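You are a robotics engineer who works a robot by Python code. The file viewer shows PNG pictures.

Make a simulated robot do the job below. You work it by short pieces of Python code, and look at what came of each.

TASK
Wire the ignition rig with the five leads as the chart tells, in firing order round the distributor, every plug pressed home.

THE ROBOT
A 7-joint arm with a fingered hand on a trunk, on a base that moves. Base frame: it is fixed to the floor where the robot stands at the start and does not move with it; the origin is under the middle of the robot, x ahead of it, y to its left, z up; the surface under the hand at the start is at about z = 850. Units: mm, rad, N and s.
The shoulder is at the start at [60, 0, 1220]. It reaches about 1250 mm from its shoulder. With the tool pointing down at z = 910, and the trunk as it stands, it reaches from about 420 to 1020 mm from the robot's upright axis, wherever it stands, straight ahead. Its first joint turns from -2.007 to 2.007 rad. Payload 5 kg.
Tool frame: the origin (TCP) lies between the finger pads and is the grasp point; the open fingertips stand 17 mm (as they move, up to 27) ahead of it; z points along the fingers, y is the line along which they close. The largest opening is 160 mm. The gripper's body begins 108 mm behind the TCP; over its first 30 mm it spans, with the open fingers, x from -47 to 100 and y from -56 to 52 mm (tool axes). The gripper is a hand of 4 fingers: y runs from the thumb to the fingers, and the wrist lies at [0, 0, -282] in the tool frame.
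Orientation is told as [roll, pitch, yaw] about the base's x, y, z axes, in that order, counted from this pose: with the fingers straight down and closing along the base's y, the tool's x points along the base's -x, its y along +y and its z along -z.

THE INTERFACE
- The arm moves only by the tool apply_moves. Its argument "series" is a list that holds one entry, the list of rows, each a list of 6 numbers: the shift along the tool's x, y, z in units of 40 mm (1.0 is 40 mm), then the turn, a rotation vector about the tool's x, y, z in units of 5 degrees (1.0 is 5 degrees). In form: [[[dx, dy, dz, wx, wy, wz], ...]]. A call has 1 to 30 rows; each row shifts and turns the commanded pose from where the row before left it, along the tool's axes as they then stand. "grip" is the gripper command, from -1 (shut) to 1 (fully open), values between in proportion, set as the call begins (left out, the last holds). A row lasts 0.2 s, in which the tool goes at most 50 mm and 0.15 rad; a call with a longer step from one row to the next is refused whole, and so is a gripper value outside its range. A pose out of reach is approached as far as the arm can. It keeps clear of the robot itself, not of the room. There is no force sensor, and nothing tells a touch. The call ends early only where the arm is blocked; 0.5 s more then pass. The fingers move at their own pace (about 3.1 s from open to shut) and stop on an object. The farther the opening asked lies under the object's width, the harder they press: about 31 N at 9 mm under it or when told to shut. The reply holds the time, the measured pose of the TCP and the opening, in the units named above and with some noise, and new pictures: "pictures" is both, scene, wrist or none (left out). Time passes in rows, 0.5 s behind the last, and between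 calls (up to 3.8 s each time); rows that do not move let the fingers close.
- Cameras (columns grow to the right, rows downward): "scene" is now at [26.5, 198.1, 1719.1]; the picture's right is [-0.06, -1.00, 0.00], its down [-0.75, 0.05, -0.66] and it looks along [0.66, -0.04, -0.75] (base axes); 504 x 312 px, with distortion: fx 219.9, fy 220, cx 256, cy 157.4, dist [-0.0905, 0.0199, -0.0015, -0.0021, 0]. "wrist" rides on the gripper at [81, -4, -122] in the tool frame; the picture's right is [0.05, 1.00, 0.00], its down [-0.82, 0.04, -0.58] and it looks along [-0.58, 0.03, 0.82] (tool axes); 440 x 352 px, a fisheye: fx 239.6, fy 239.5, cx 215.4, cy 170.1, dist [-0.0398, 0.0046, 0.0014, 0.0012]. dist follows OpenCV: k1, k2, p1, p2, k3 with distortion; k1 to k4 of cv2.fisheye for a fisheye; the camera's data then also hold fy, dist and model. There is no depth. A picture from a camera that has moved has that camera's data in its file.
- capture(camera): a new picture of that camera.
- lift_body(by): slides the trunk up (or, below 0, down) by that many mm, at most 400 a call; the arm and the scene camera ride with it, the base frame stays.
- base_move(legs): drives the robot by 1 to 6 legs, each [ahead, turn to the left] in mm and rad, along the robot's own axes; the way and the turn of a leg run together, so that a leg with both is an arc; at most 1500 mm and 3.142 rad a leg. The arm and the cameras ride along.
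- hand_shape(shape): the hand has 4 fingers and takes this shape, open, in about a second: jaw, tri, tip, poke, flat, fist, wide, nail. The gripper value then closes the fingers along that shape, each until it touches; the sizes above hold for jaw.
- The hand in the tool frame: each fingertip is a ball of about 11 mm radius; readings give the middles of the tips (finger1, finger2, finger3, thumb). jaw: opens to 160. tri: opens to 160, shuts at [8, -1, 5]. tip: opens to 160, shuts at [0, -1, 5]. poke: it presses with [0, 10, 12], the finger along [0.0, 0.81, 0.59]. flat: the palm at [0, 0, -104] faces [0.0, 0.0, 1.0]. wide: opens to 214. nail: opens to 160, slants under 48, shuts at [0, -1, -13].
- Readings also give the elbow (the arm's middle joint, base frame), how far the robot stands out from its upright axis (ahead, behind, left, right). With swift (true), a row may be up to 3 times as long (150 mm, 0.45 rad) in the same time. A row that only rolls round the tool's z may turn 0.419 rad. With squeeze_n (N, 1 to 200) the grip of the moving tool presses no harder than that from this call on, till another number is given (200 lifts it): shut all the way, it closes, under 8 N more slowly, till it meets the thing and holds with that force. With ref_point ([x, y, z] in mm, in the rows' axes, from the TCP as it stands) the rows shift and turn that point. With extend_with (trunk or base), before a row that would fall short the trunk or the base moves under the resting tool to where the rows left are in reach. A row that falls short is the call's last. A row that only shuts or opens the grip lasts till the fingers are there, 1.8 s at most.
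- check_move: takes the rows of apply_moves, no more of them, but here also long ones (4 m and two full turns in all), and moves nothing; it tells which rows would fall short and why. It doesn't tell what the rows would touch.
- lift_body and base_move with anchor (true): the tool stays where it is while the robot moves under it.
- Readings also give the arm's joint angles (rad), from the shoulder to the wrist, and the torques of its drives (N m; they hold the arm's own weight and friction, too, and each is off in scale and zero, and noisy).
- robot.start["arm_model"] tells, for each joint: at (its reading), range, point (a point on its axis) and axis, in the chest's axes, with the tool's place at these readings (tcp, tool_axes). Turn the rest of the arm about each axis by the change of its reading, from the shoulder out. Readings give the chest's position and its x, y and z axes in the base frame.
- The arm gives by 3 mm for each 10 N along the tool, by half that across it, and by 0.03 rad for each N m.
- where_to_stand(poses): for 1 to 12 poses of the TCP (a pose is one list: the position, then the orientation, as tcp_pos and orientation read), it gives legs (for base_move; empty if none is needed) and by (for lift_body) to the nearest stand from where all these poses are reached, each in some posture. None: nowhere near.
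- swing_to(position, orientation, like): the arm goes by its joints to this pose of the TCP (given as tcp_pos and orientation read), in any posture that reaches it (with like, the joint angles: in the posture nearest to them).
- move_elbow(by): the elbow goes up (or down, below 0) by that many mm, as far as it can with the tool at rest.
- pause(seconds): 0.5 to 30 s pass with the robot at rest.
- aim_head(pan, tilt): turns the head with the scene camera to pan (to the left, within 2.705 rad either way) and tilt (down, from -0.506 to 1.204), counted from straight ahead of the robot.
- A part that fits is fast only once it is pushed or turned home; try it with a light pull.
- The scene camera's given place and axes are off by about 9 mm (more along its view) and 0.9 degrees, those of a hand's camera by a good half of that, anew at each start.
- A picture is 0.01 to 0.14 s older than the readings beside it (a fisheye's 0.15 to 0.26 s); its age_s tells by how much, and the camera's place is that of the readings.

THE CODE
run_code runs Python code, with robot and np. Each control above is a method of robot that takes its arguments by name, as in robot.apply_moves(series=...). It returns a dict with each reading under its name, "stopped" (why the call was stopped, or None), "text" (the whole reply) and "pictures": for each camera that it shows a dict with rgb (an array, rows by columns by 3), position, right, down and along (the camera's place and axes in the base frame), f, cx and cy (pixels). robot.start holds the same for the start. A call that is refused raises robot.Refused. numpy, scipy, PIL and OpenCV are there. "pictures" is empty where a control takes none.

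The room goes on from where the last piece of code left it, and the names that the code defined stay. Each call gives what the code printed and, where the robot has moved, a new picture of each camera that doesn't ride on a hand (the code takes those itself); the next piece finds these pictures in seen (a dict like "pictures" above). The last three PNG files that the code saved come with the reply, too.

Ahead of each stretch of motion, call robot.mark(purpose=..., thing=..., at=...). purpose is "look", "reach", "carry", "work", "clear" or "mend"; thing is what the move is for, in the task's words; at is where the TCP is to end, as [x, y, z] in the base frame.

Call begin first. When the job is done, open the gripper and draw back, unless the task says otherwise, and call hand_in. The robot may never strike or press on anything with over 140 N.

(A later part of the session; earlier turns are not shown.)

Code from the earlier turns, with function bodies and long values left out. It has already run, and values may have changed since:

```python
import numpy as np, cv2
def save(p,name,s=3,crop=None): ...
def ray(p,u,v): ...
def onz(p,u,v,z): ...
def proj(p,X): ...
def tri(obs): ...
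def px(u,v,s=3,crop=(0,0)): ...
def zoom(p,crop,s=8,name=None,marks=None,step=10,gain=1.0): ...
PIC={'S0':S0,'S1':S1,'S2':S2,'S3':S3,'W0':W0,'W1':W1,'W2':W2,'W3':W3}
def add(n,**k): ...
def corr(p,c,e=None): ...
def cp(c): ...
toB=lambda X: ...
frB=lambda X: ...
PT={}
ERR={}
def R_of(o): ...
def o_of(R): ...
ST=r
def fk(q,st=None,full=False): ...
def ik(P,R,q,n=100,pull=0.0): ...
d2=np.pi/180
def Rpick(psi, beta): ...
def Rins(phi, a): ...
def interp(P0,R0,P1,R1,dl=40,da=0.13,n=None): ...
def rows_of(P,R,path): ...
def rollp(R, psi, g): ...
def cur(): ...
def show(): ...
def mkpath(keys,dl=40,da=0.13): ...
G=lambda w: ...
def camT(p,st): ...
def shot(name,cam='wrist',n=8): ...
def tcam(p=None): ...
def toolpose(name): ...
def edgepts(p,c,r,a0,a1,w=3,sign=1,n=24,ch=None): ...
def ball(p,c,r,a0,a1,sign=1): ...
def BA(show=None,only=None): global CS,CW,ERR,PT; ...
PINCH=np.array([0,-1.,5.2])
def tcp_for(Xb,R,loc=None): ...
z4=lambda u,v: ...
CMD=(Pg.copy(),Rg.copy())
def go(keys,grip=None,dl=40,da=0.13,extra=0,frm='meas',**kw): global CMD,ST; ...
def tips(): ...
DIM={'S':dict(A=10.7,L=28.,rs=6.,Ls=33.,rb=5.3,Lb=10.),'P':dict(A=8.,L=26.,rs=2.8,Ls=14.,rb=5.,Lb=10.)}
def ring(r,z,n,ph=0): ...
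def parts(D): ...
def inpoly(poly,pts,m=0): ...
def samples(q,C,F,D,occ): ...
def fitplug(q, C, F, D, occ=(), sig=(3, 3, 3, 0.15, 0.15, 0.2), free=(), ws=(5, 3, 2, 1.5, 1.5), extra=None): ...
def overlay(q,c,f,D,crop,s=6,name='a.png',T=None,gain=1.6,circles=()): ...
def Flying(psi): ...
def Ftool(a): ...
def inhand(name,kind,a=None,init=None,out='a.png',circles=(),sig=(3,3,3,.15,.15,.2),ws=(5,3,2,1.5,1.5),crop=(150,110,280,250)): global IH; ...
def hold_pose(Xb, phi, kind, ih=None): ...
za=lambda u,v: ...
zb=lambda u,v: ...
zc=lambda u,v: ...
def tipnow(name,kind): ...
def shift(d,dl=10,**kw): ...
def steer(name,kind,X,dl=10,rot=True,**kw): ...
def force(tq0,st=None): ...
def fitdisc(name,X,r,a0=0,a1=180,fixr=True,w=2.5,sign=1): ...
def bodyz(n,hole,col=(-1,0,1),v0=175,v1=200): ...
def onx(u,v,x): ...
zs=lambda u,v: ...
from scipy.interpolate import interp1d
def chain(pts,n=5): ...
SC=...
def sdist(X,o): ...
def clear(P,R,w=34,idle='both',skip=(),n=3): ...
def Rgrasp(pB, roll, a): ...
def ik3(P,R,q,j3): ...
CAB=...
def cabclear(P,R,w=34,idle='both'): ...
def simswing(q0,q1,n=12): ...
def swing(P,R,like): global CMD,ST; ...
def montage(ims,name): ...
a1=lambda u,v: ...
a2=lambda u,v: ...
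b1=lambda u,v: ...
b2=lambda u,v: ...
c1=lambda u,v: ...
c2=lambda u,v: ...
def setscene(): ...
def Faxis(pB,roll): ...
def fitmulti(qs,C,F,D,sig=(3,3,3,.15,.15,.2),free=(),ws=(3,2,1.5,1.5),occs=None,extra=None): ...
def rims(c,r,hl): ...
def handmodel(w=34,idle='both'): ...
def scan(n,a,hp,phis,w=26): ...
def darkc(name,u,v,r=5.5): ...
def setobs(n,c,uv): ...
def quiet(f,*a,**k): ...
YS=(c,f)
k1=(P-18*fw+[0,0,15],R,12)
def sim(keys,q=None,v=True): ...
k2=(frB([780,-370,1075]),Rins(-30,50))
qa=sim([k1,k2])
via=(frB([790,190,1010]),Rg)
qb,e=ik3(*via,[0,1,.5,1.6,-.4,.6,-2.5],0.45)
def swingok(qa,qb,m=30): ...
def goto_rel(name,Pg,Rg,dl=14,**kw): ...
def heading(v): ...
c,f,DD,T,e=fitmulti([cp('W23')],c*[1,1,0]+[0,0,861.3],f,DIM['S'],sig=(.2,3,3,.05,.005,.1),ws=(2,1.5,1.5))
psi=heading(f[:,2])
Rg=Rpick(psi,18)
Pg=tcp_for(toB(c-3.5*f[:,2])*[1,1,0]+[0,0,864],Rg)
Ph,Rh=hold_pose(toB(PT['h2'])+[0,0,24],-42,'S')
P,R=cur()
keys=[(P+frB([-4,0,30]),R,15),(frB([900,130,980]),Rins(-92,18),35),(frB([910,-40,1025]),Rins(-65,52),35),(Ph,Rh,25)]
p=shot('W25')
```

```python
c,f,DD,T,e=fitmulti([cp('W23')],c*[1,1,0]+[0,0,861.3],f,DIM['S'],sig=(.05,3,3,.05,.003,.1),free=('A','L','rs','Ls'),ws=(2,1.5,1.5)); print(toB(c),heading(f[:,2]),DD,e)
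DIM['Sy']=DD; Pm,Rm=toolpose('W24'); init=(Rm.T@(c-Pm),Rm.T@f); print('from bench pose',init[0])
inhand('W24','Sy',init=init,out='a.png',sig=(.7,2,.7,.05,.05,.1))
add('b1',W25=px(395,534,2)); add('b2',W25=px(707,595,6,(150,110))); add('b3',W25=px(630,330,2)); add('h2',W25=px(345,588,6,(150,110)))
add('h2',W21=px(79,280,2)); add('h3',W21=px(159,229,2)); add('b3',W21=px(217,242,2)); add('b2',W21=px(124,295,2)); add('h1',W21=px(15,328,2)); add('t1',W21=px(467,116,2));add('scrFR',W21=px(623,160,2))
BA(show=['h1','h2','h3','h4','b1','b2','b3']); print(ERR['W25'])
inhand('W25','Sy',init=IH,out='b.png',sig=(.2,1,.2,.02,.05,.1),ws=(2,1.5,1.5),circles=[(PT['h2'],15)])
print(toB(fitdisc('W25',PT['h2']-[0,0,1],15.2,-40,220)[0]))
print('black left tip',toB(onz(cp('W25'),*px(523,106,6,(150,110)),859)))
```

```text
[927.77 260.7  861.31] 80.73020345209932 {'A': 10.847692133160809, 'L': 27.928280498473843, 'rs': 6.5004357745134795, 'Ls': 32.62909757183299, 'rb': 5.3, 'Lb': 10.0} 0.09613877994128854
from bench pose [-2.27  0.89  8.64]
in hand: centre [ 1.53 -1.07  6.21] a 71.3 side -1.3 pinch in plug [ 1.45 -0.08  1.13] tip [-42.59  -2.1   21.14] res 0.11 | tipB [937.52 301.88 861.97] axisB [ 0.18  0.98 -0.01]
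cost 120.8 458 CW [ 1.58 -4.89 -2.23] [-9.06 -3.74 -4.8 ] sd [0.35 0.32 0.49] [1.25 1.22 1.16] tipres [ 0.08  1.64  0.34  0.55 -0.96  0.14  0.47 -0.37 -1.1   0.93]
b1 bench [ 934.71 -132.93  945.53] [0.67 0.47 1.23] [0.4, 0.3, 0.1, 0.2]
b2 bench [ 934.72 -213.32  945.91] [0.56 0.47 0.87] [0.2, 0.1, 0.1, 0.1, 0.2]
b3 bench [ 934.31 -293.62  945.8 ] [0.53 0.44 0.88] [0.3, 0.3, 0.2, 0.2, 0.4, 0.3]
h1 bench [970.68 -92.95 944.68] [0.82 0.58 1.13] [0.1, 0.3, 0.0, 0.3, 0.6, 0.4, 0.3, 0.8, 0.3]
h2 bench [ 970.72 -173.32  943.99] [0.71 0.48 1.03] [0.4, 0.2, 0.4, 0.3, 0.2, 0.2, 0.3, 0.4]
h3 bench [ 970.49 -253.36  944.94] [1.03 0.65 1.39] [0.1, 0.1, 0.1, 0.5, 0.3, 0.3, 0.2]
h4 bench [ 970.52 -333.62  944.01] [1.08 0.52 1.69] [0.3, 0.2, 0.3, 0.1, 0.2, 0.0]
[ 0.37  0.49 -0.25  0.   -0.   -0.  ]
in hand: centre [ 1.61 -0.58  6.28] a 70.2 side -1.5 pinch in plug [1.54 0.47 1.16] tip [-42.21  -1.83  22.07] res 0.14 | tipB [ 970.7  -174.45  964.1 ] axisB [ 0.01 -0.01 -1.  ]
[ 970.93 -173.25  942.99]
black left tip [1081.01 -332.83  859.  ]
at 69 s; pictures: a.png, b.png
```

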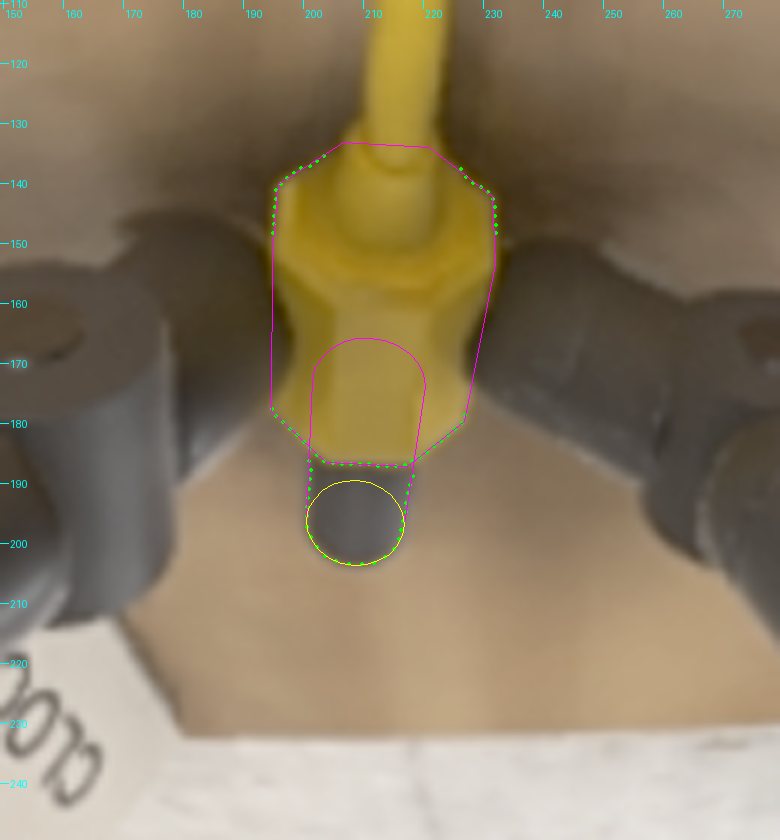

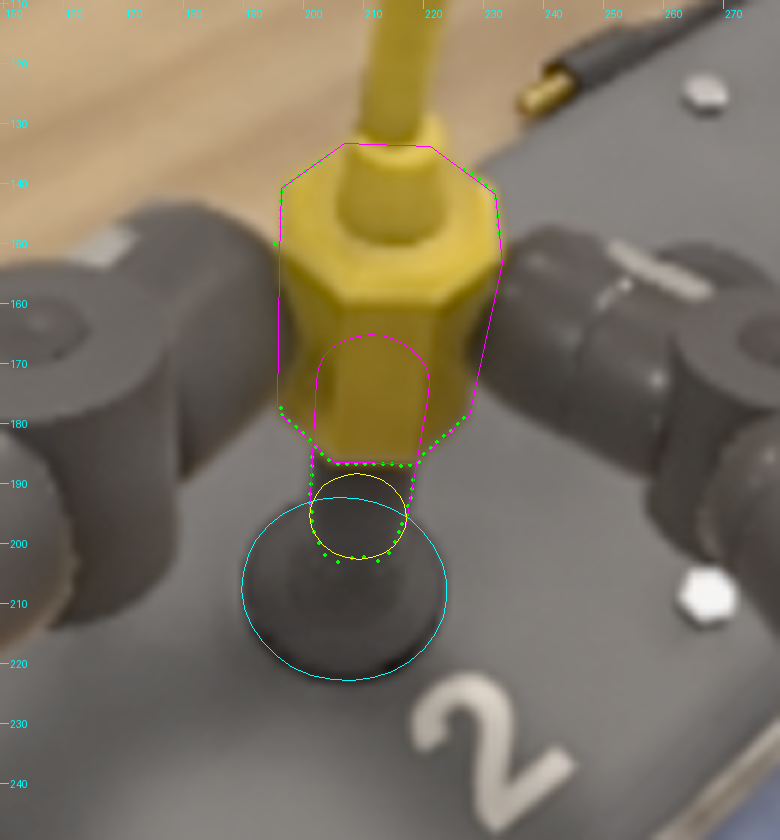

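```python
c_,f_=IH; dr=c_-tcam()['position']; dr/=np.linalg.norm(dr); IH=(c_+2.3*dr,f_); print(IH[0],toB(tipnow('W25','Sy')[0]))
steer('W25','Sy',PT['h2']+[0,0,3],rot=True)
TQ0=ST['joint torques']; p=shot('W26'); t=tipnow('W26','Sy')[0]; d=fitdisc('W26',PT['h2']-[0,0,1],15.2,-30,210)[0]; print('tip',toB(t),'disc',toB(d))
zoom(p,(170,160,250,240),9,'a.png',gain=2.2)
err=(d-t)*[1,1,0]
if np.linalg.norm(err)<2.5:
    robot.mark(purpose='work',thing='press yellow plug into cylinder 2',at=[float(v) for v in cur()[0]-[0,0,33]])
    shift(err+[0,0,-14],dl=5); p=shot('W27'); print('depth',PT['h2'][2]-tipnow('W27','Sy')[0][2],force(TQ0)); zoom(p,(170,130,250,240),7,'b.png',gain=2.2)
```

```text
[ 0.34 -0.55  8.19] [ 971.68 -175.44  962.27]
t 69.9 stop None tcpB [ 963.71 -169.87  996.2 ] grip 18.2 q [-0.74, 0.927, -0.421, 1.915, -1.71, 0.82, -1.89] tips [[30.2, 94.3, 4.1], [-0.4, 17.4, 6.5], [-30.4, 95.3, 5.3], [0.2, -22.1, 3.7]] tq [-0.29, -35.18, -5.39, -7.72, -0.6, 2.23, -0.27]
   off aim [-2.2  -1.09 -2.27] [-0.15 -0.19 -0.19]
tip [ 970.37 -174.31  947.53] disc [ 970.56 -174.3   942.99]
t 70.9 stop None tcpB [ 964.29 -168.82  984.7 ] grip 18.2 q [-0.74, 0.949, -0.417, 1.908, -1.717, 0.824, -1.868] tips [[30.7, 93.1, 5.6], [-0.3, 17.2, 6.2], [-29.8, 94.9, 4.5], [-0.2, -21.0, 3.5]] tq [0.6, -32.57, -4.33, -5.15, -0.27, 0.97, -0.21]
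   off aim [-1.81 -0.05  0.23] [ 0.02  0.15 -0.15]
depth 7.886284827662166 [0.52 1.24 5.05]
at 71 s; pictures: scene, a.png, b.png
```

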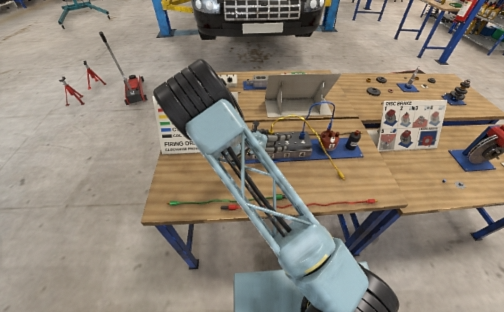

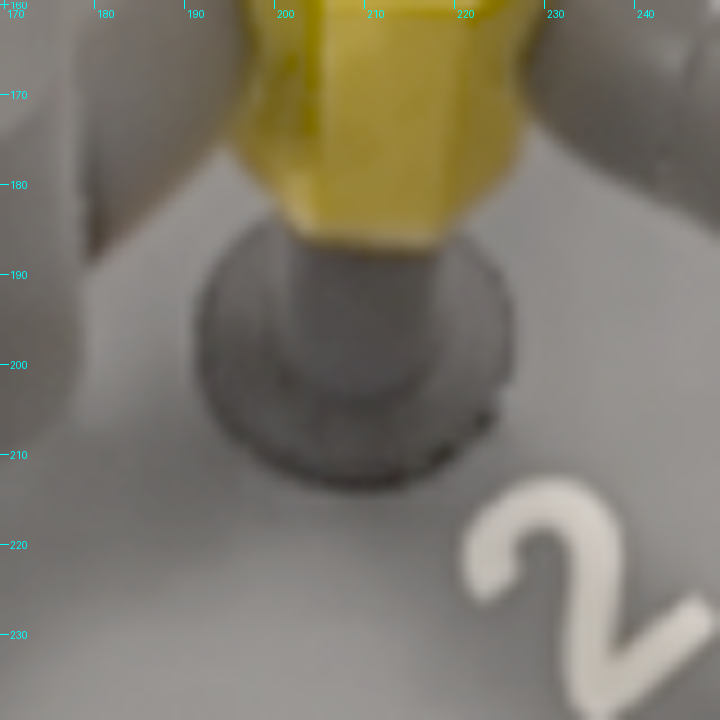

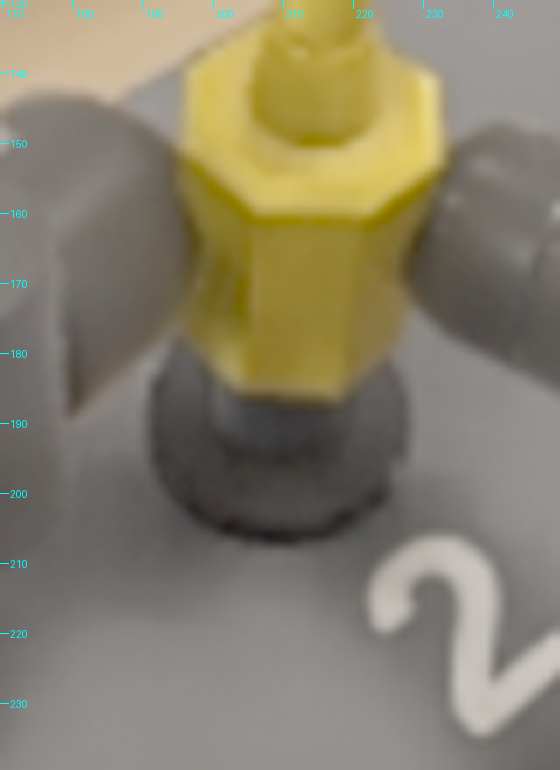

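```python
for i,dz in enumerate([15,3,3,3,3,3]):
    quiet(shift,[0,0,-dz],dl=5)
    p=shot('T%d'%i,n=4); F=force(TQ0); print(i,'cmd',round(CMD[0][2],1),'tip depth',round(PT['h2'][2]-tipnow('T%d'%i,'Sy')[0][2],1),'F',F,ST['stopped'])
    quiet(lambda:None); 
    if F[2]>20: break
n_=i+1
for j in range(n_): bodyz('T%d'%j,'h2',col=(.5,.5,-1))
montage([zoom(PIC['T%d'%j],(190,150,235,205),5,gain=1.8) for j in range(n_)],'m.png')
```

```text
0 cmd 969.5 tip depth 20.1 F [ 0.76  2.26 13.58] None
1 cmd 966.5 tip depth 23.3 F [-0.34  1.32 13.06] None
2 cmd 963.5 tip depth 26.3 F [ 0.66  1.25 12.64] None
3 cmd 960.5 tip depth 28.7 F [-1.04  1.35 13.59] None
4 cmd 957.5 tip depth 28.5 F [-1.11  2.44 21.96] None
T0 186.2 body bottom over rim 11.64 disc [ 971.39 -172.54  942.99] 0.13
T1 186.17 body bottom over rim 9.01 disc [ 970.71 -173.    942.99] 0.14
T2 186.23 body bottom over rim 5.9 disc [ 970.55 -172.64  942.99] 0.42
T3 186.27 body bottom over rim 3.28 disc [ 970.75 -172.38  942.99] 0.49
T4 186.04 body bottom over rim 1.82 disc [ 970.94 -174.22  942.99] 0.74
at 74 s; pictures: scene, m.png
```

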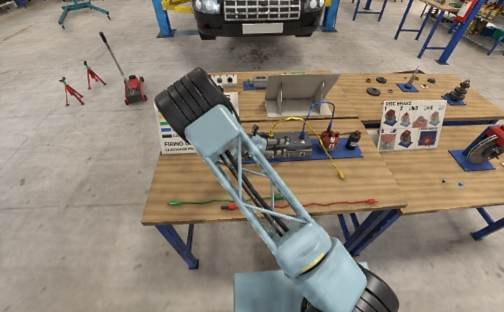

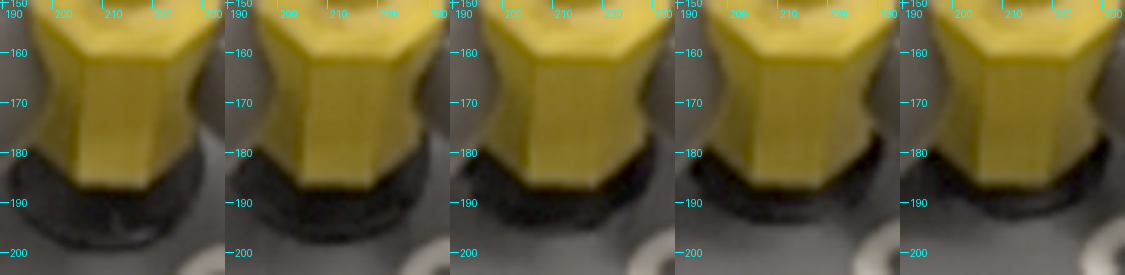

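```python
robot.mark(purpose='work',thing='light pull on yellow plug in cylinder 2',at=[float(v) for v in cur()[0]])
shift([0,0,13],dl=7)
p=shot('W28'); print('depth',round(PT['h2'][2]-tipnow('W28','Sy')[0][2],1),force(TQ0))
for n in ['W28','W25','W20']: print(proj(cp(n),PT['h4']))
u=proj(cp('W28'),PT['h4'])[0].astype(int)
Fv=np.stack([frB([-np.cos(42*d2),np.sin(42*d2),0]),np.zeros(3),[0,0,-1.]],1); Fv[:,1]=np.cross(Fv[:,2],Fv[:,0])
c4,f4,DD,T,e=fitmulti([cp(n) for n in ['W14','W21','W25','W28']],PT['h4']+[0,0,17],Fv,dict(DIM['S'],Ls=1.),ws=(2,1.5,1.5),sig=(2,2,4,.05,.05,.3)); print('blue body bottom',toB(c4+14*f4[:,2]),toB(f4[:,2]))
montage([zoom(p,(u[0]-22,u[1]-35,u[0]+26,u[1]+18),14,gain=2.5),zoom(PIC['W20'],(10,275,70,330),12,gain=2.5)],'m.png'); save(p,'w.png',2)
s=shot('S28','scene'); zoom(s,(260,95,390,215),8,'s.png',gain=1.2)
```

```text
t 74.8 stop None tcpB [ 964.39 -167.88  965.8 ] grip 18.7 q [-0.738, 0.981, -0.414, 1.897, -1.719, 0.82, -1.848] tips [[30.1, 94.1, 4.7], [-0.2, 17.3, 6.0], [-29.8, 93.8, 3.4], [-0.6, -21.0, 3.3]] tq [1.13, -41.09, -10.16, -10.76, -1.02, 5.22, -0.14]
   off aim [-1.71  0.9  -4.67] [-0.07 -0.23 -0.35]
depth 27.0 [ -1.32   1.46 -10.49]
[[321.9  101.81]]
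[[308.13 131.19]]
[[ 52.71 308.66]]
blue body bottom [ 970.66 -333.79  947.24] [-0.02  0.02 -1.  ]
at 75 s; pictures: scene, m.png, w.png, s.png
```

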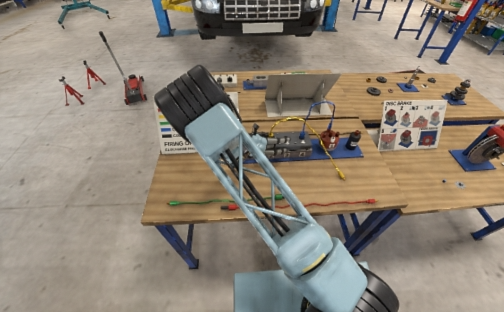

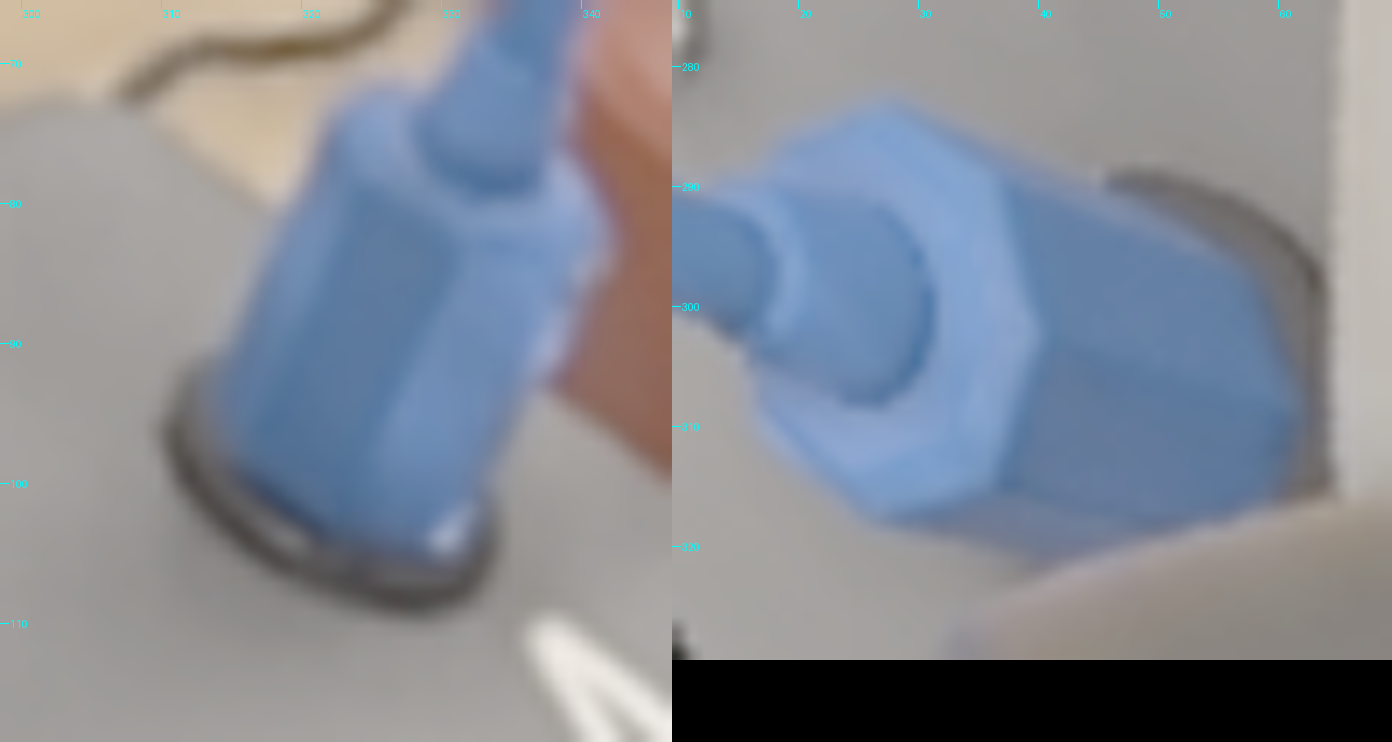

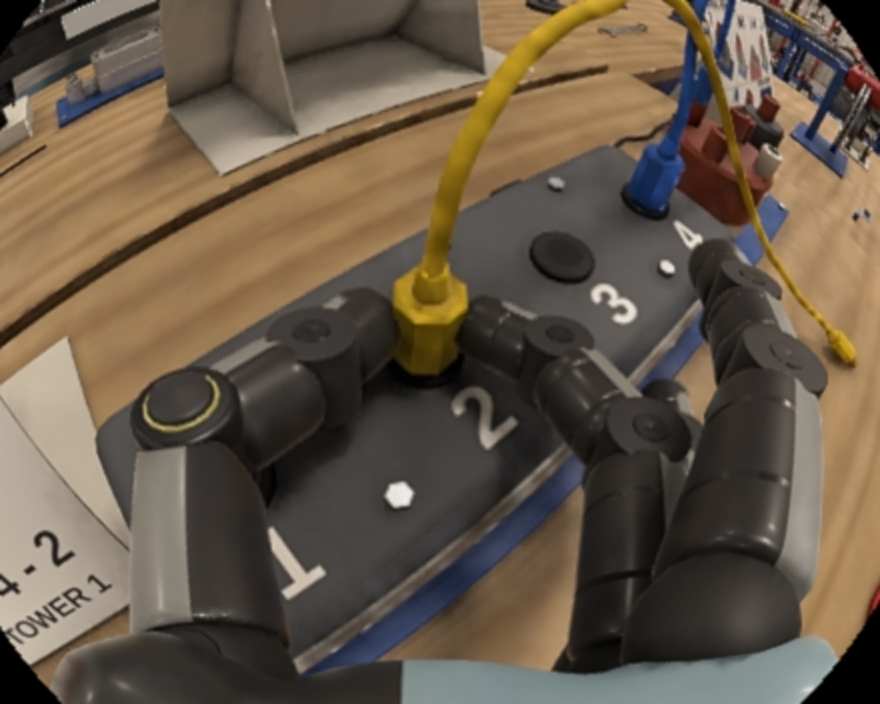

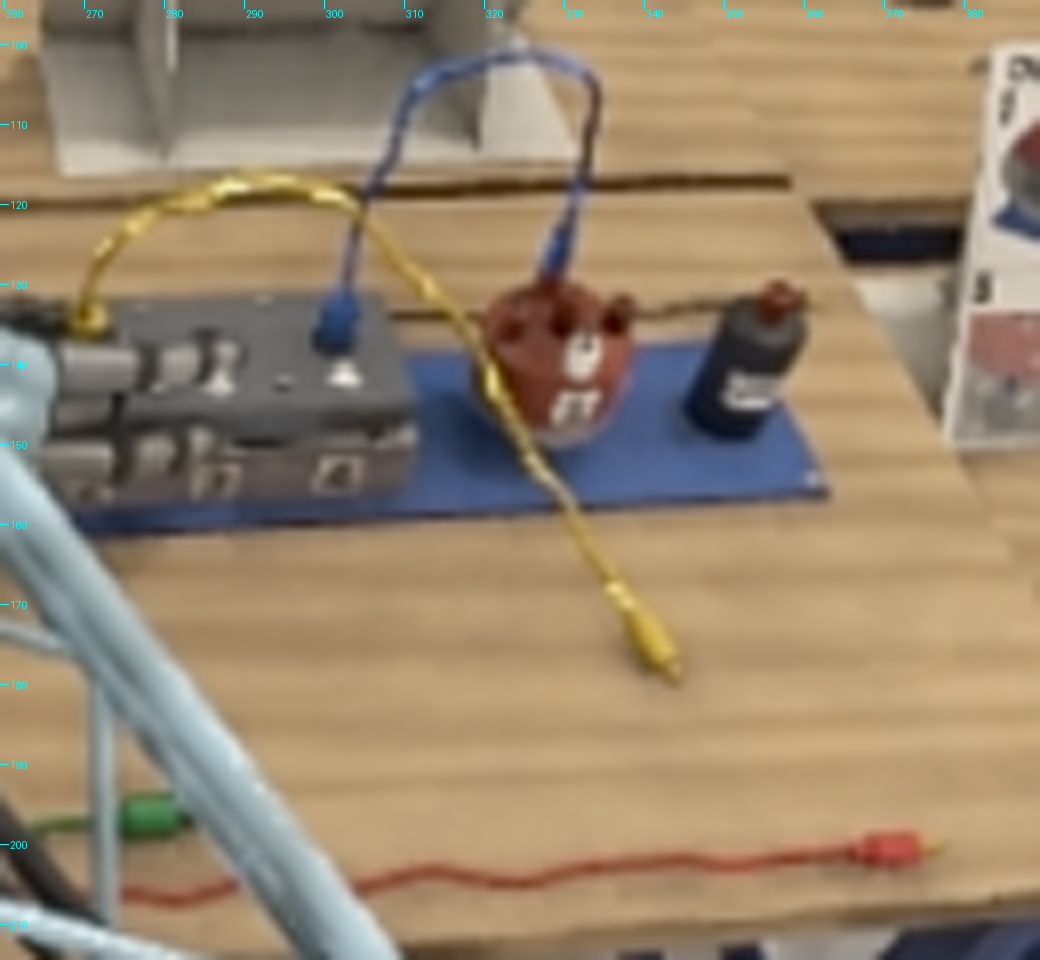

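```python
def regshift(a,b,box):
    A=PIC[a]['rgb'].astype(np.float32).mean(2);B=PIC[b]['rgb'].astype(np.float32).mean(2)
    A=cv2.resize(A,None,fx=5,fy=5,interpolation=cv2.INTER_CUBIC);B=cv2.resize(B,None,fx=5,fy=5,interpolation=cv2.INTER_CUBIC)
    x0,y0,x1,y1=[5*v for v in box]; m=cv2.matchTemplate(B[y0-30:y1+30,x0-30:x1+30],A[y0:y1,x0:x1],cv2.TM_CCOEFF_NORMED); k=np.unravel_index(m.argmax(),m.shape); return (k[1]-30)/5,(k[0]-30)/5
for a,b in [('T2','T4'),('T3','T4'),('T4','W28')]: print(a,b,'numeral',regshift(a,b,(224,193,260,228)),'plug',regshift(a,b,(200,150,226,187)))
for a,b in [('W11','W12'),('W12','W13')]: print(a,b,'numeral',regshift(a,b,(228,188,262,222)),'plug',regshift(a,b,(200,150,226,184)))
montage([zoom(PIC[j],(190,160,260,230),8,gain=2.5) for j in ['T4','W28']],'m.png')
zs=lambda u,v:px(u,v,8,(260,95)); S=cp('S28'); W=cp('W28')
X1,e=tri([(S,*zs(650,640)),(W,*px(842,346,2))]); print(toB(X1),e, 'tip',toB(onz(S,*zs(678,680),853)),toB(onz(W,*px(853,364,2),853)))
cw=np.array([px(*a,2) for a in [(435,260),(450,180),(490,100),(550,30),(620,0),(680,5),(705,60),(725,130),(745,200),(770,255),(800,298),(830,332)]])
cwd=interp1d(np.arange(len(cw)),cw,axis=0)(np.linspace(0,len(cw)-1,300))
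for a,lo,hi in [((130,225),20,110),((250,183),60,150),((360,205),100,200),((430,290),130,230),((495,385),160,260),((560,490),200,290),((618,590),240,300)]:
    R_=[tri([(S,*zs(*a)),(W,*u)]) for u in cwd[lo:hi]]; k=np.argmin([r_[1][0] for r_ in R_]); print(a,toB(R_[k][0]),R_[k][1],k+lo)
```

```text
T2 T4 numeral (np.float64(1.4), np.float64(-2.6)) plug (np.float64(0.0), np.float64(0.0))
T3 T4 numeral (np.float64(0.6), np.float64(-1.0)) plug (np.float64(0.0), np.float64(0.0))
T4 W28 numeral (np.float64(-0.4), np.float64(0.2)) plug (np.float64(-0.2), np.float64(1.0))
W11 W12 numeral (np.float64(0.8), np.float64(-3.2)) plug (np.float64(-0.2), np.float64(-4.0))
W12 W13 numeral (np.float64(-0.8), np.float64(0.4)) plug (np.float64(0.0), np.float64(0.2))
[ 781.52 -506.1   864.28] [0.9, 0.9] tip [ 757.54 -519.22  853.  ] [ 755.89 -520.12  853.  ]
(130, 225) [ 972.26 -194.99 1045.28] [0.0, 0.0] 66
(250, 183) [ 990.88 -268.77 1057.38] [0.7, 0.7] 107
(360, 205) [ 981.32 -335.2  1046.44] [0.0, 0.0] 150
(430, 290) [ 959.39 -383.2   995.19] [0.3, 0.3] 189
(495, 385) [ 928.91 -428.92  940.7 ] [0.0, 0.0] 219
(560, 490) [ 877.99 -468.2   895.75] [0.0, 0.0] 254
(618, 590) [ 813.44 -492.5   873.59] [0.2, 0.2] 293
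at 75 s; pictures: m.png
```

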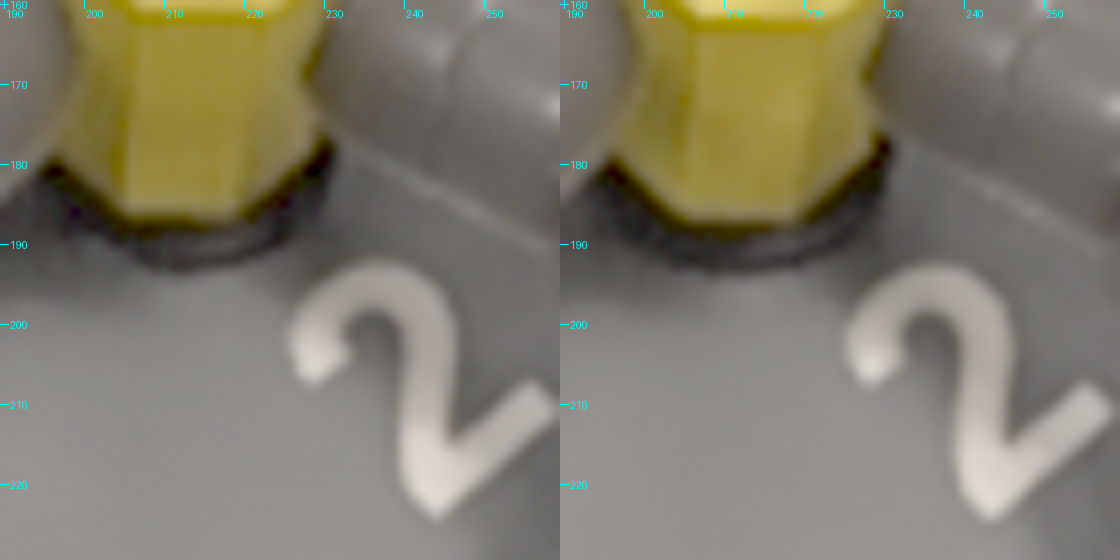

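```python
SC['p2']=('cyl',(970.7,-173.3,11.8,986))
CAB['yellow']=np.array(chain([(971,-173,985,4),(972,-195,1045,4),(991,-269,1057,4),(981,-335,1046,4),(959,-383,995,4),(929,-429,941,4),(878,-468,896,4),(813,-492,874,4)],6))
cB=np.array([781.5,-506.1,864.3]); pB=np.array([756.7,-519.7,853.5])-cB; pB/=np.linalg.norm(pB); print(pB)
Rg=Rgrasp(pB,0,71); Pg=tcp_for(cB-3*pB,Rg); print(clear(Pg,Rg,30))
P,R=cur(); fw=R[:,2]*[1,1,0]; fw/=np.linalg.norm(fw)
k1=(P-22*fw+[0,0,12],R,14); k2=(frB([800,-130,1070]),Rins(-42,45)); qa=sim([k1,k2])
via=(frB([745,-505,1010]),Rg); qb,e=ik3(*via,[.4,.6,0,2,0,.6,.5],-0.1); print(qb,e); simswing(qa,qb,10)
print([min(clear(p_,r_,36,n=1,skip=('p2',))[0],cabclear(p_,r_,36)) for p_,r_ in mkpath([k1,k2],30)])
```

```text
[-0.82 -0.45 -0.36]
[(3.1, 'thtip', 'table'), (4.1, 'f2tip', 'table'), (4.1, 'f3', 'table')]
[ 948. -153.  978.] [-0.77  0.95 -0.41  1.93 -1.69  0.84 -1.86] 0.0 elbow [ 529.   55. 1478.]
[ 800. -130. 1070.] [-0.74  0.44 -0.29  2.22 -1.32  0.63 -2.32] 0.0 elbow [ 403.  -70. 1652.]
[ 0.4   0.52 -0.1   1.97  0.13  0.64  0.47] 6.530375042911327e-05
0.0 [ 800. -130. 1070.] [(141.4, 'thtip', 'block')] (156.7, 'thtip', 'yellow')
0.1 [ 798. -183. 1060.] [(136.2, 'thtip', 'block')] (131.6, 'thtip', 'yellow')
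0.2 [ 792. -231. 1050.] [(132.6, 'f3', 'table')] (130.3, 'th', 'yellow')
0.3 [ 783. -274. 1040.] [(120.1, 'f3', 'table')] (154.4, 'th', 'yellow')
0.4 [ 774. -312. 1031.] [(116.8, 'f3', 'table')] (169.8, 'th', 'yellow')
0.5 [ 764. -346. 1023.] [(99.2, 'f3', 'block')] (152.2, 'f3', 'yellow')
0.6 [ 756. -378. 1016.] [(69.5, 'f3', 'block')] (105.7, 'f3', 'blue')
0.7 [ 751. -408. 1011.] [(66.6, 'f3', 'block')] (66.4, 'f3', 'yellow')
0.8 [ 747. -438. 1008.] [(67.4, 'f3', 't1T')] (68.6, 'f1', 'yellow')
0.9 [ 745. -470. 1008.] [(73.6, 'f1', 't1T')] (99.2, 'f1', 'yellow')
1.0 [ 745. -505. 1010.] [(126.3, 'f1', 'coil')] (131.6, 'f2tip', 'yellow')
[(12.6, 'thtip', 'block'), (18.6, 'thtip', 'block'), (33.7, 'thtip', 'yellow'), (49.1, 'thtip', 'block'), (66.4, 'thtip', 'block'), (89.0, 'thtip', 'block'), (114.4, 'thtip', 'block'), (141.0, 'thtip', 'block')]
at 75 s; pictures: none, as the robot has not moved
```

```python
def release(w):
    go([],grip=G(w),extra=1,frm='cmd')
    if ST['grip_width']<w-5: go([],extra=1,frm='cmd')
robot.mark(purpose='clear',thing='yellow plug in cylinder 2',at=[float(v) for v in k2[0]])
release(34); go([k1,k2],dl=35); p=shot('W29')
assert swingok(np.array(ST['joint angles']),qb)
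robot.mark(purpose='reach',thing='yellow lead, distributor end',at=[float(v) for v in Pg])
swing(*via,qb); p=shot('W30'); save(p,'w.png',2)
go([(Pg-45*Rg[:,2],Rg,28)],grip=G(32)); p=shot('W31')
c,f,DD,T,e=fitmulti([cp('W28'),cp('W30'),cp('W31')],frB(cB),Faxis(pB,0),DIM['P'],sig=(2,3,3,.1,.1,.3),ws=(5,3,2,1.5,1.5)); print(toB(c),toB(f[:,2]),toB(f[:,0]),e,'tip',toB(c+28.7*f[:,2]))
overlay(cp('W31'),c,f,DD,(160,90,270,190),8,'a.png',T[2])
```

```text
t 76.3 stop None tcpB [ 962.78 -169.01  969.1 ] grip 33.5 q [-0.738, 0.977, -0.415, 1.897, -1.717, 0.822, -1.848] tips [[29.5, 122.3, -11.6], [0.8, 27.6, 6.9], [-30.0, 120.9, -11.3], [0.3, -30.5, 3.7]] tq [-0.39, -35.22, -5.8, -7.85, -0.56, 2.24, -0.19]
   off aim [-3.32 -0.24 -1.37] [ 0.01 -0.13 -0.24]
t 78.5 stop None tcpB [ 799.8  -129.09 1069.3 ] grip 33.7 q [-0.731, 0.449, -0.283, 2.218, -1.321, 0.634, -2.32] tips [[30.8, 124.1, -13.4], [0.8, 27.6, 6.9], [-29.9, 124.6, -14.7], [0.3, -30.5, 3.7]] tq [0.18, -24.24, -1.76, -12.04, -0.68, 1.63, -0.2]
   off aim [-0.2   0.91 -0.7 ] [-0.07  0.21  0.18]
t 84.3 stop None tcpB [ 744.61 -505.3  1009.7 ] grip 33.7 q [0.377, 0.524, -0.129, 1.969, 0.152, 0.641, 0.454] tips [[30.8, 124.1, -13.4], [0.8, 27.6, 6.9], [-29.9, 124.6, -14.7], [0.3, -30.5, 3.7]] tq [-0.54, -29.31, -1.29, -13.37, -0.11, 0.18, -0.13]
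t 85.5 stop None tcpB [ 782.64 -507.28  915.6 ] grip 31.6 q [0.389, 0.716, -0.084, 1.885, 0.159, 0.532, 0.473] tips [[30.8, 124.1, -13.4], [0.0, 26.0, 7.0], [-29.9, 124.6, -14.7], [-0.1, -29.4, 3.5]] tq [0.46, -33.44, -0.09, -11.34, -0.04, 0.25, -0.16]
   off aim [-0.34 -0.86  0.06] [-0.11 -0.18 -0.11]
[ 781.44 -505.94  863.39] [-0.85 -0.37 -0.38] [-0.39 -0.05  0.92] 0.21957662833161587 tip [ 757.05 -516.53  852.59]
at 85 s; pictures: scene, w.png, a.png
```

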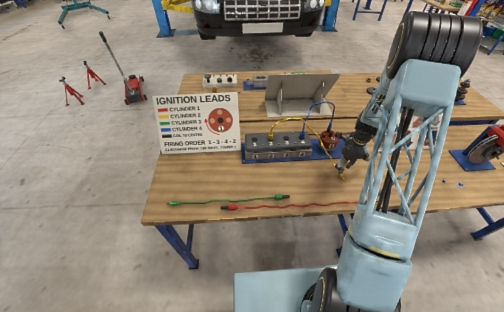

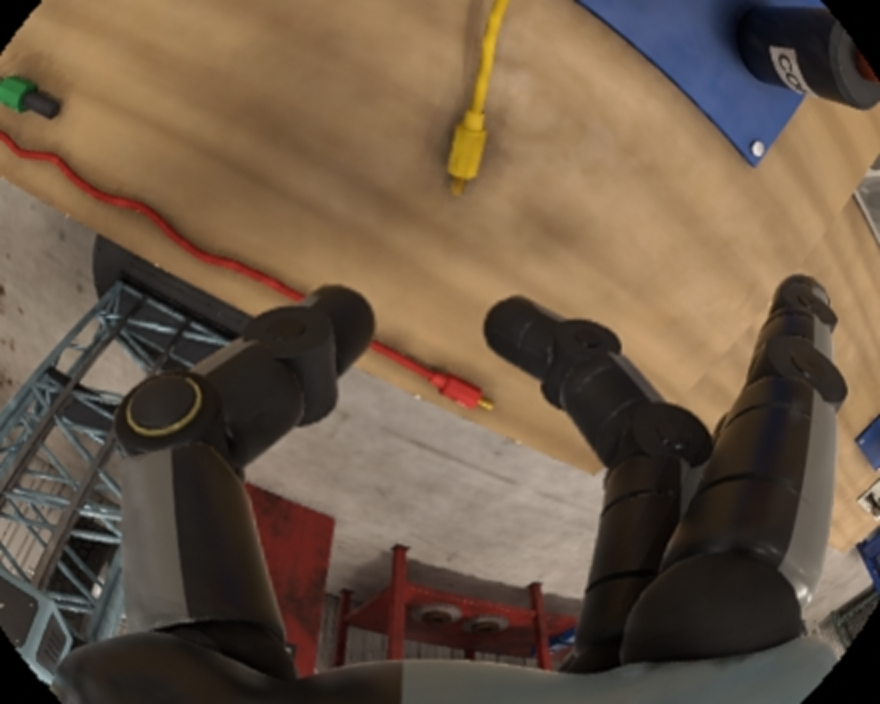

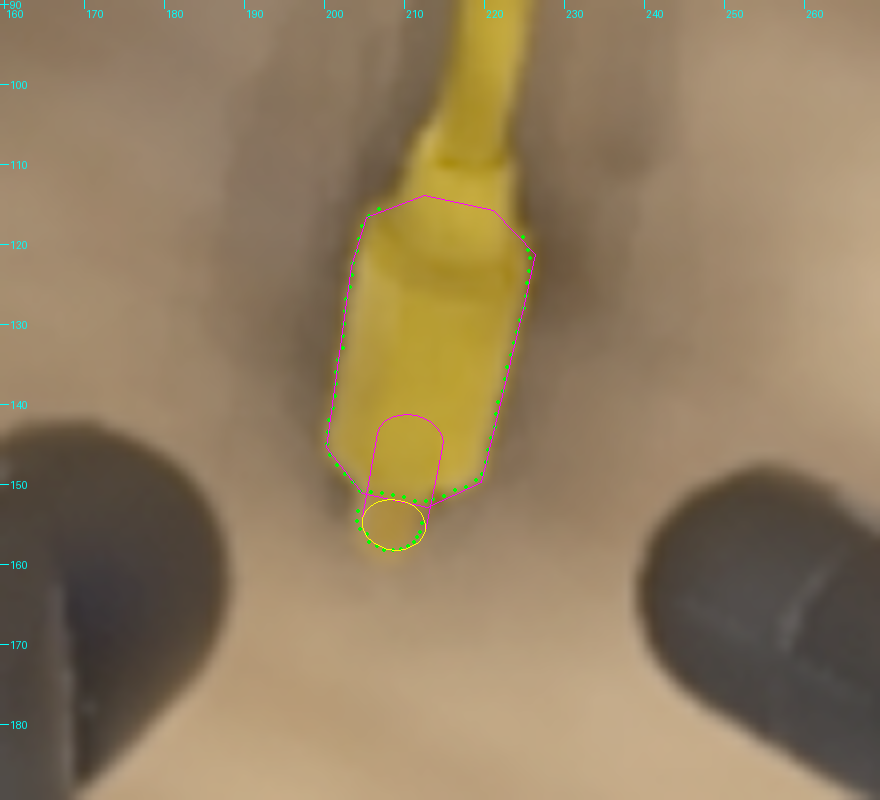

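```python
cB=toB(c)+[0,0,.4]; pB=toB(f[:,2])+[0,0,.02]; pB/=np.linalg.norm(pB)
Rg=Rgrasp(pB,0,70); Pg=tcp_for(cB-3.5*pB,Rg); print(clear(Pg,Rg,28))
goto_rel('W31',Pg,Rg,grip=G(26))
def grab():
    go([],grip=-1,extra=1,frm='cmd')
    if ST['fingertips'][0][1]>119: go([],extra=1,frm='cmd')
grab()
p=shot('W32'); Pm,Rm=toolpose('W32'); init=(Rm.T@(frB(cB)-Pm)*[1,0,1]+[0,-1.3,0],Ftool(70)); print(init[0])
inhand('W32','P',init=init,out='a.png',sig=(.5,1,.5,.05,.05,.2))
scan('tR',70,18,range(-60,-9,10),w=28)
```

```text
[(2.8, 'thtip', 'table'), (3.8, 'f2tip', 'table'), (4.2, 'f3', 'table')]
t 86.7 stop None tcpB [ 785.59 -504.88  869.6 ] grip 26.2 q [0.367, 0.794, -0.103, 1.871, 0.199, 0.471, 0.546] tips [[29.2, 123.2, -11.9], [0.2, 24.3, 6.1], [-29.9, 124.6, -14.7], [-0.4, -25.7, 4.8]] tq [0.07, -35.09, -0.53, -10.1, -0.24, 0.1, -0.09]
   off aim [ 0.6   0.39 -0.71] [-0.    0.24 -0.08]
t 87.8 stop None tcpB [ 785.24 -505.16  869.7 ] grip 12.6 q [0.367, 0.792, -0.103, 1.873, 0.199, 0.471, 0.546] tips [[30.4, 118.9, -9.9], [0.1, 15.8, 5.4], [-29.8, 121.4, -11.8], [0.2, -16.6, 4.6]] tq [-0.46, -35.05, -0.1, -10.22, -0.09, 0.11, -0.14]
   off aim [ 0.25  0.11 -0.61] [-0.    0.24 -0.13]
[-3.9  -1.3   6.67]
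in hand: centre [-5.37  0.79  7.07] a 75.1 side -0.3 pinch in plug [ 0.5   1.81 -5.66] tip [-33.14   0.62  14.49] res 0.1 | tipB [ 755.49 -519.16  855.31] axisB [-0.88 -0.38 -0.28]
tR 70 18 -60 [(-6.8, 'th', 'pB'), (1.4, 'th', 'tcT')]
tR 70 18 -50 [(-1.2, 'th', 'pB'), (-1.1, 'th', 'tcT')]
tR 70 18 -40 [(-2.2, 'th', 'tcT'), (0.6, 'thtip', 'tcT')]
tR 70 18 -30 [(-3.9, 'th', 'tcT'), (-2.8, 'thtip', 'tcT')]
tR 70 18 -20 [(-5.0, 'thtip', 'tcT'), (-4.0, 'th', 'tcT')]
tR 70 18 -10 [(-5.6, 'thtip', 'tcT'), (-4.0, 'th', 'tcT')]
at 88 s; pictures: scene, a.png
```

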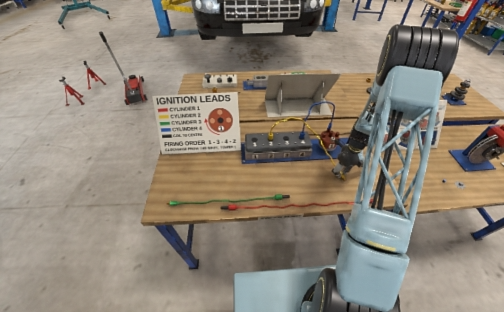

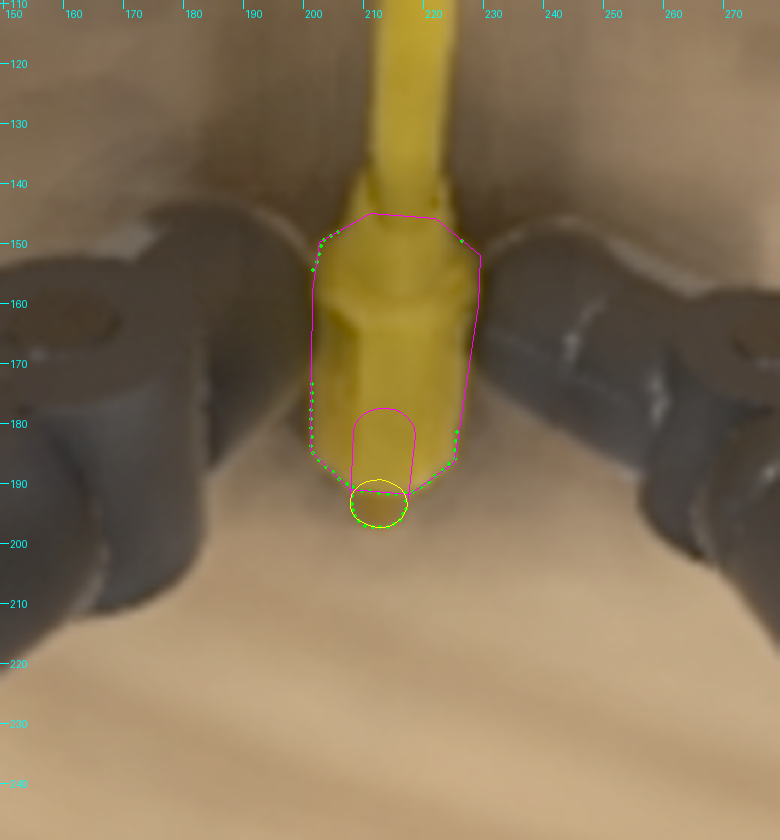

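```python
p=shot('W32'); q=tcam(); q['rgb']=PIC['W20']['rgb']
def cyl(c,r,x): t=np.arange(25)*np.pi/12; return np.stack([np.full(25,x),c[0]+r*np.cos(t),c[1]+r*np.sin(t)],1)
M=[]
for h in (11.5,):
    o,d=ray(q,*px(316,332,2)); c_=(o+d*(h-o[0])/d[0])[1:]; print('thumb IP',c_)
    M+=list(proj(q,cyl(c_,11.7,h)))+list(proj(q,cyl(c_,11.7,-h)))
    o,d=ray(q,*px(548,333,2)); c_=(o+d*(10-o[0])/d[0])[1:]; print('f2 DIP',c_)
    M+=list(proj(q,cyl(c_,9.3,10)))+list(proj(q,cyl(c_,9.3,-10)))
zoom(PIC['W20'],(100,135,310,240),6,'b.png',marks=M,gain=2)
inhand('W32','P',init=init,out='a.png',sig=(.5,1,.5,.05,.05,.2))
```

```text
thumb IP [-31.18 -15.64]
f2 DIP [34.69 -8.58]
in hand: centre [-5.3   0.77  7.05] a 75.2 side -0.4 pinch in plug [ 0.49  1.8  -5.58] tip [-33.09   0.56  14.41] res 0.11 | tipB [ 755.52 -519.08  855.39] axisB [-0.88 -0.37 -0.28]
at 88 s; pictures: b.png, a.png
```

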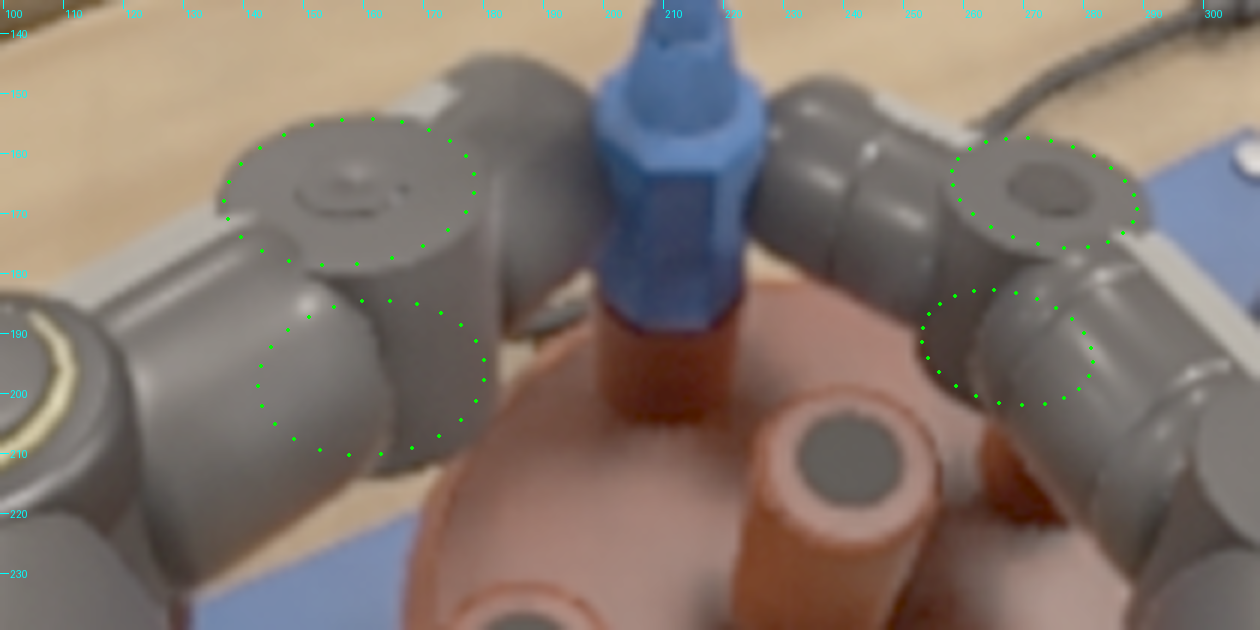

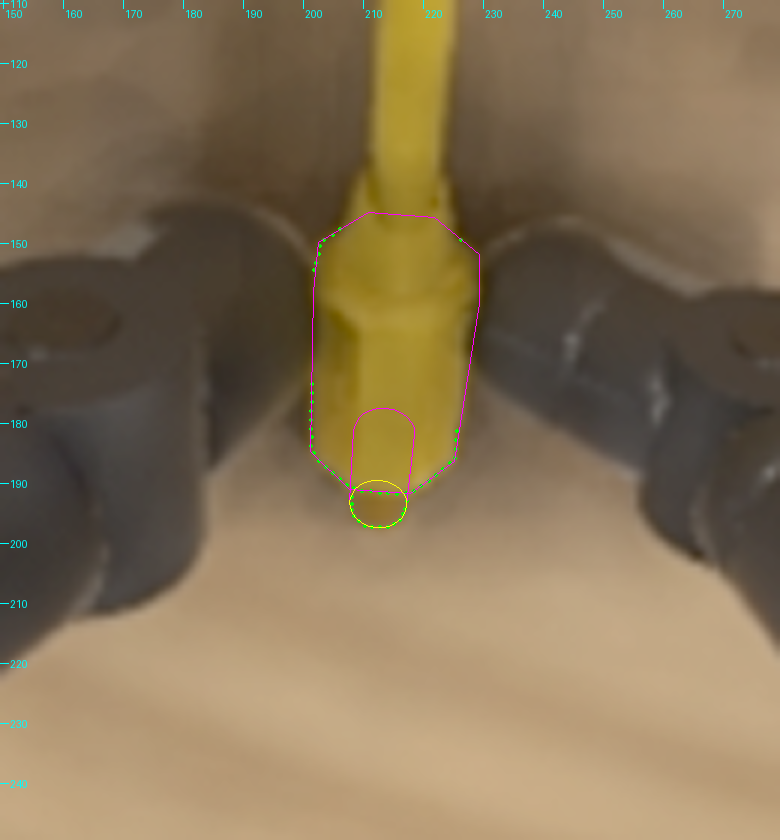

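```python
def scan2(n,phis,kind='P',w=14,dz=0,ih=None):
    for phi in phis:
        P,R=hold_pose(toB(PT[n])+[0,0,-DIM[kind]['Ls']+dz],phi,kind,ih); print(phi,clear(P,R,w,skip=(n+'T',),n=3),cabclear(P,R,w))
del CAB['yellow']
scan2('tR',range(-75,-24,5))
for a in (60,66):
    F=Ftool(a); print(a); scan2('tR',range(-60,-29,10),ih=(PINCH+F[:,2]*6,F))
```

```text
-75 [(-14.5, 'th', 'pB'), (-0.7, 'palm', 'p4'), (1.6, 'th', 'tcT')] (-4.6, 'th', 'blue')
-70 [(-10.3, 'th', 'pB'), (0.3, 'th', 'tcT'), (4.6, 'palm', 'p4')] (-1.4, 'th', 'blue')
-65 [(-6.0, 'th', 'pB'), (0.3, 'th', 'tcT'), (9.3, 'thtip', 'tcT')] (1.6, 'th', 'blue')
-60 [(-1.9, 'th', 'pB'), (0.3, 'th', 'tcT'), (7.7, 'thtip', 'tcT')] (4.1, 'th', 'blue')
-55 [(-0.9, 'th', 'tcT'), (0.7, 'th', 'pB'), (6.1, 'thtip', 'tcT')] (6.0, 'th', 'blue')
-50 [(-1.6, 'th', 'tcT'), (3.5, 'th', 'pB'), (4.5, 'thtip', 'tcT')] (9.0, 'th', 'blue')
-45 [(-2.0, 'th', 'tcT'), (3.1, 'thtip', 'tcT'), (5.8, 'th', 'pB')] (12.4, 'th', 'blue')
-40 [(-2.7, 'th', 'tcT'), (1.7, 'thtip', 'tcT'), (7.9, 'th', 'pB')] (16.0, 'th', 'blue')
-35 [(-2.8, 'th', 'tcT'), (0.4, 'thtip', 'tcT'), (9.3, 'th', 'pB')] (18.5, 'th', 'blue')
-30 [(-2.9, 'th', 'tcT'), (-0.7, 'thtip', 'tcT'), (10.5, 'thtip', 'pB')] (20.0, 'th', 'blue')
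-25 [(-3.2, 'th', 'tcT'), (-1.6, 'thtip', 'tcT'), (11.5, 'thtip', 'pB')] (21.1, 'thtip', 'blue')
60
-60 [(-3.5, 'th', 'pB'), (4.2, 'th', 'tcT'), (8.5, 'thtip', 'tcT')] (2.1, 'th', 'blue')
-50 [(2.0, 'th', 'tcT'), (3.7, 'th', 'pB'), (5.7, 'thtip', 'tcT')] (8.2, 'th', 'blue')
-40 [(1.1, 'th', 'tcT'), (3.1, 'thtip', 'tcT'), (7.6, 'th', 'pB')] (12.8, 'th', 'blue')
-30 [(-0.2, 'th', 'tcT'), (1.0, 'thtip', 'tcT'), (11.8, 'th', 'pB')] (19.1, 'th', 'blue')
66
-60 [(-2.4, 'th', 'pB'), (2.1, 'th', 'tcT'), (8.4, 'thtip', 'tcT')] (3.7, 'th', 'blue')
-50 [(0.9, 'th', 'tcT'), (3.8, 'th', 'pB'), (5.5, 'thtip', 'tcT')] (8.8, 'th', 'blue')
-40 [(0.2, 'th', 'tcT'), (3.0, 'thtip', 'tcT'), (8.9, 'th', 'pB')] (14.3, 'th', 'blue')
-30 [(-0.9, 'th', 'tcT'), (0.8, 'thtip', 'tcT'), (11.9, 'th', 'pB')] (20.2, 'th', 'blue')
at 88 s; pictures: none, as the robot has not moved
```

```python
Ph,Rh=hold_pose(toB(PT['tR'])+[0,0,22],-50,'P'); P,R=cur()
keys=[(P+frB([3,0,45]),R,18),(frB([850,-505,1025]),Rins(-5,38),30),(Ph+frB([-28,12,14]),Rh,25),(Ph,Rh,15)]
pth=mkpath(keys,15); print(min(clear(p_,r_,16,n=1)[0] for p_,r_ in pth[2:]),min(cabclear(p_,r_,16) for p_,r_ in pth), robot.check_move(series=[rows_of(P,R,mkpath(keys,30))])['text']); sim(keys)
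```

```text
(12.5, 'th', 'pB') (8.3, 'th', 'blue') every row is in reach
fingertips at the last pose, as now bent (base frame): [[1040.0, -178.0, 1059.0], [1092.0, -89.0, 1025.0], [1024.0, -173.0, 1001.0], [1105.0, -58.0, 1025.0]]
[ 788. -505.  915.] [ 0.35  0.72 -0.12  1.87  0.19  0.54  0.56] 0.0 elbow [ 544. -361. 1566.]
[ 850. -505. 1025.] [ 1.08  0.63  0.7   2.14  0.63 -0.14  0.41] 0.0 elbow [ 382. -501. 1603.]
[ 939. -502. 1040.] [ 0.77  1.03  0.82  2.05  0.63 -1.52  0.87] 0.0 elbow [ 545. -517. 1452.]
[ 967. -514. 1026.] [ 0.75  1.07  0.8   1.97  0.61 -1.48  0.85] 0.0 elbow [ 556. -518. 1434.]
at 88 s; pictures: scene
```

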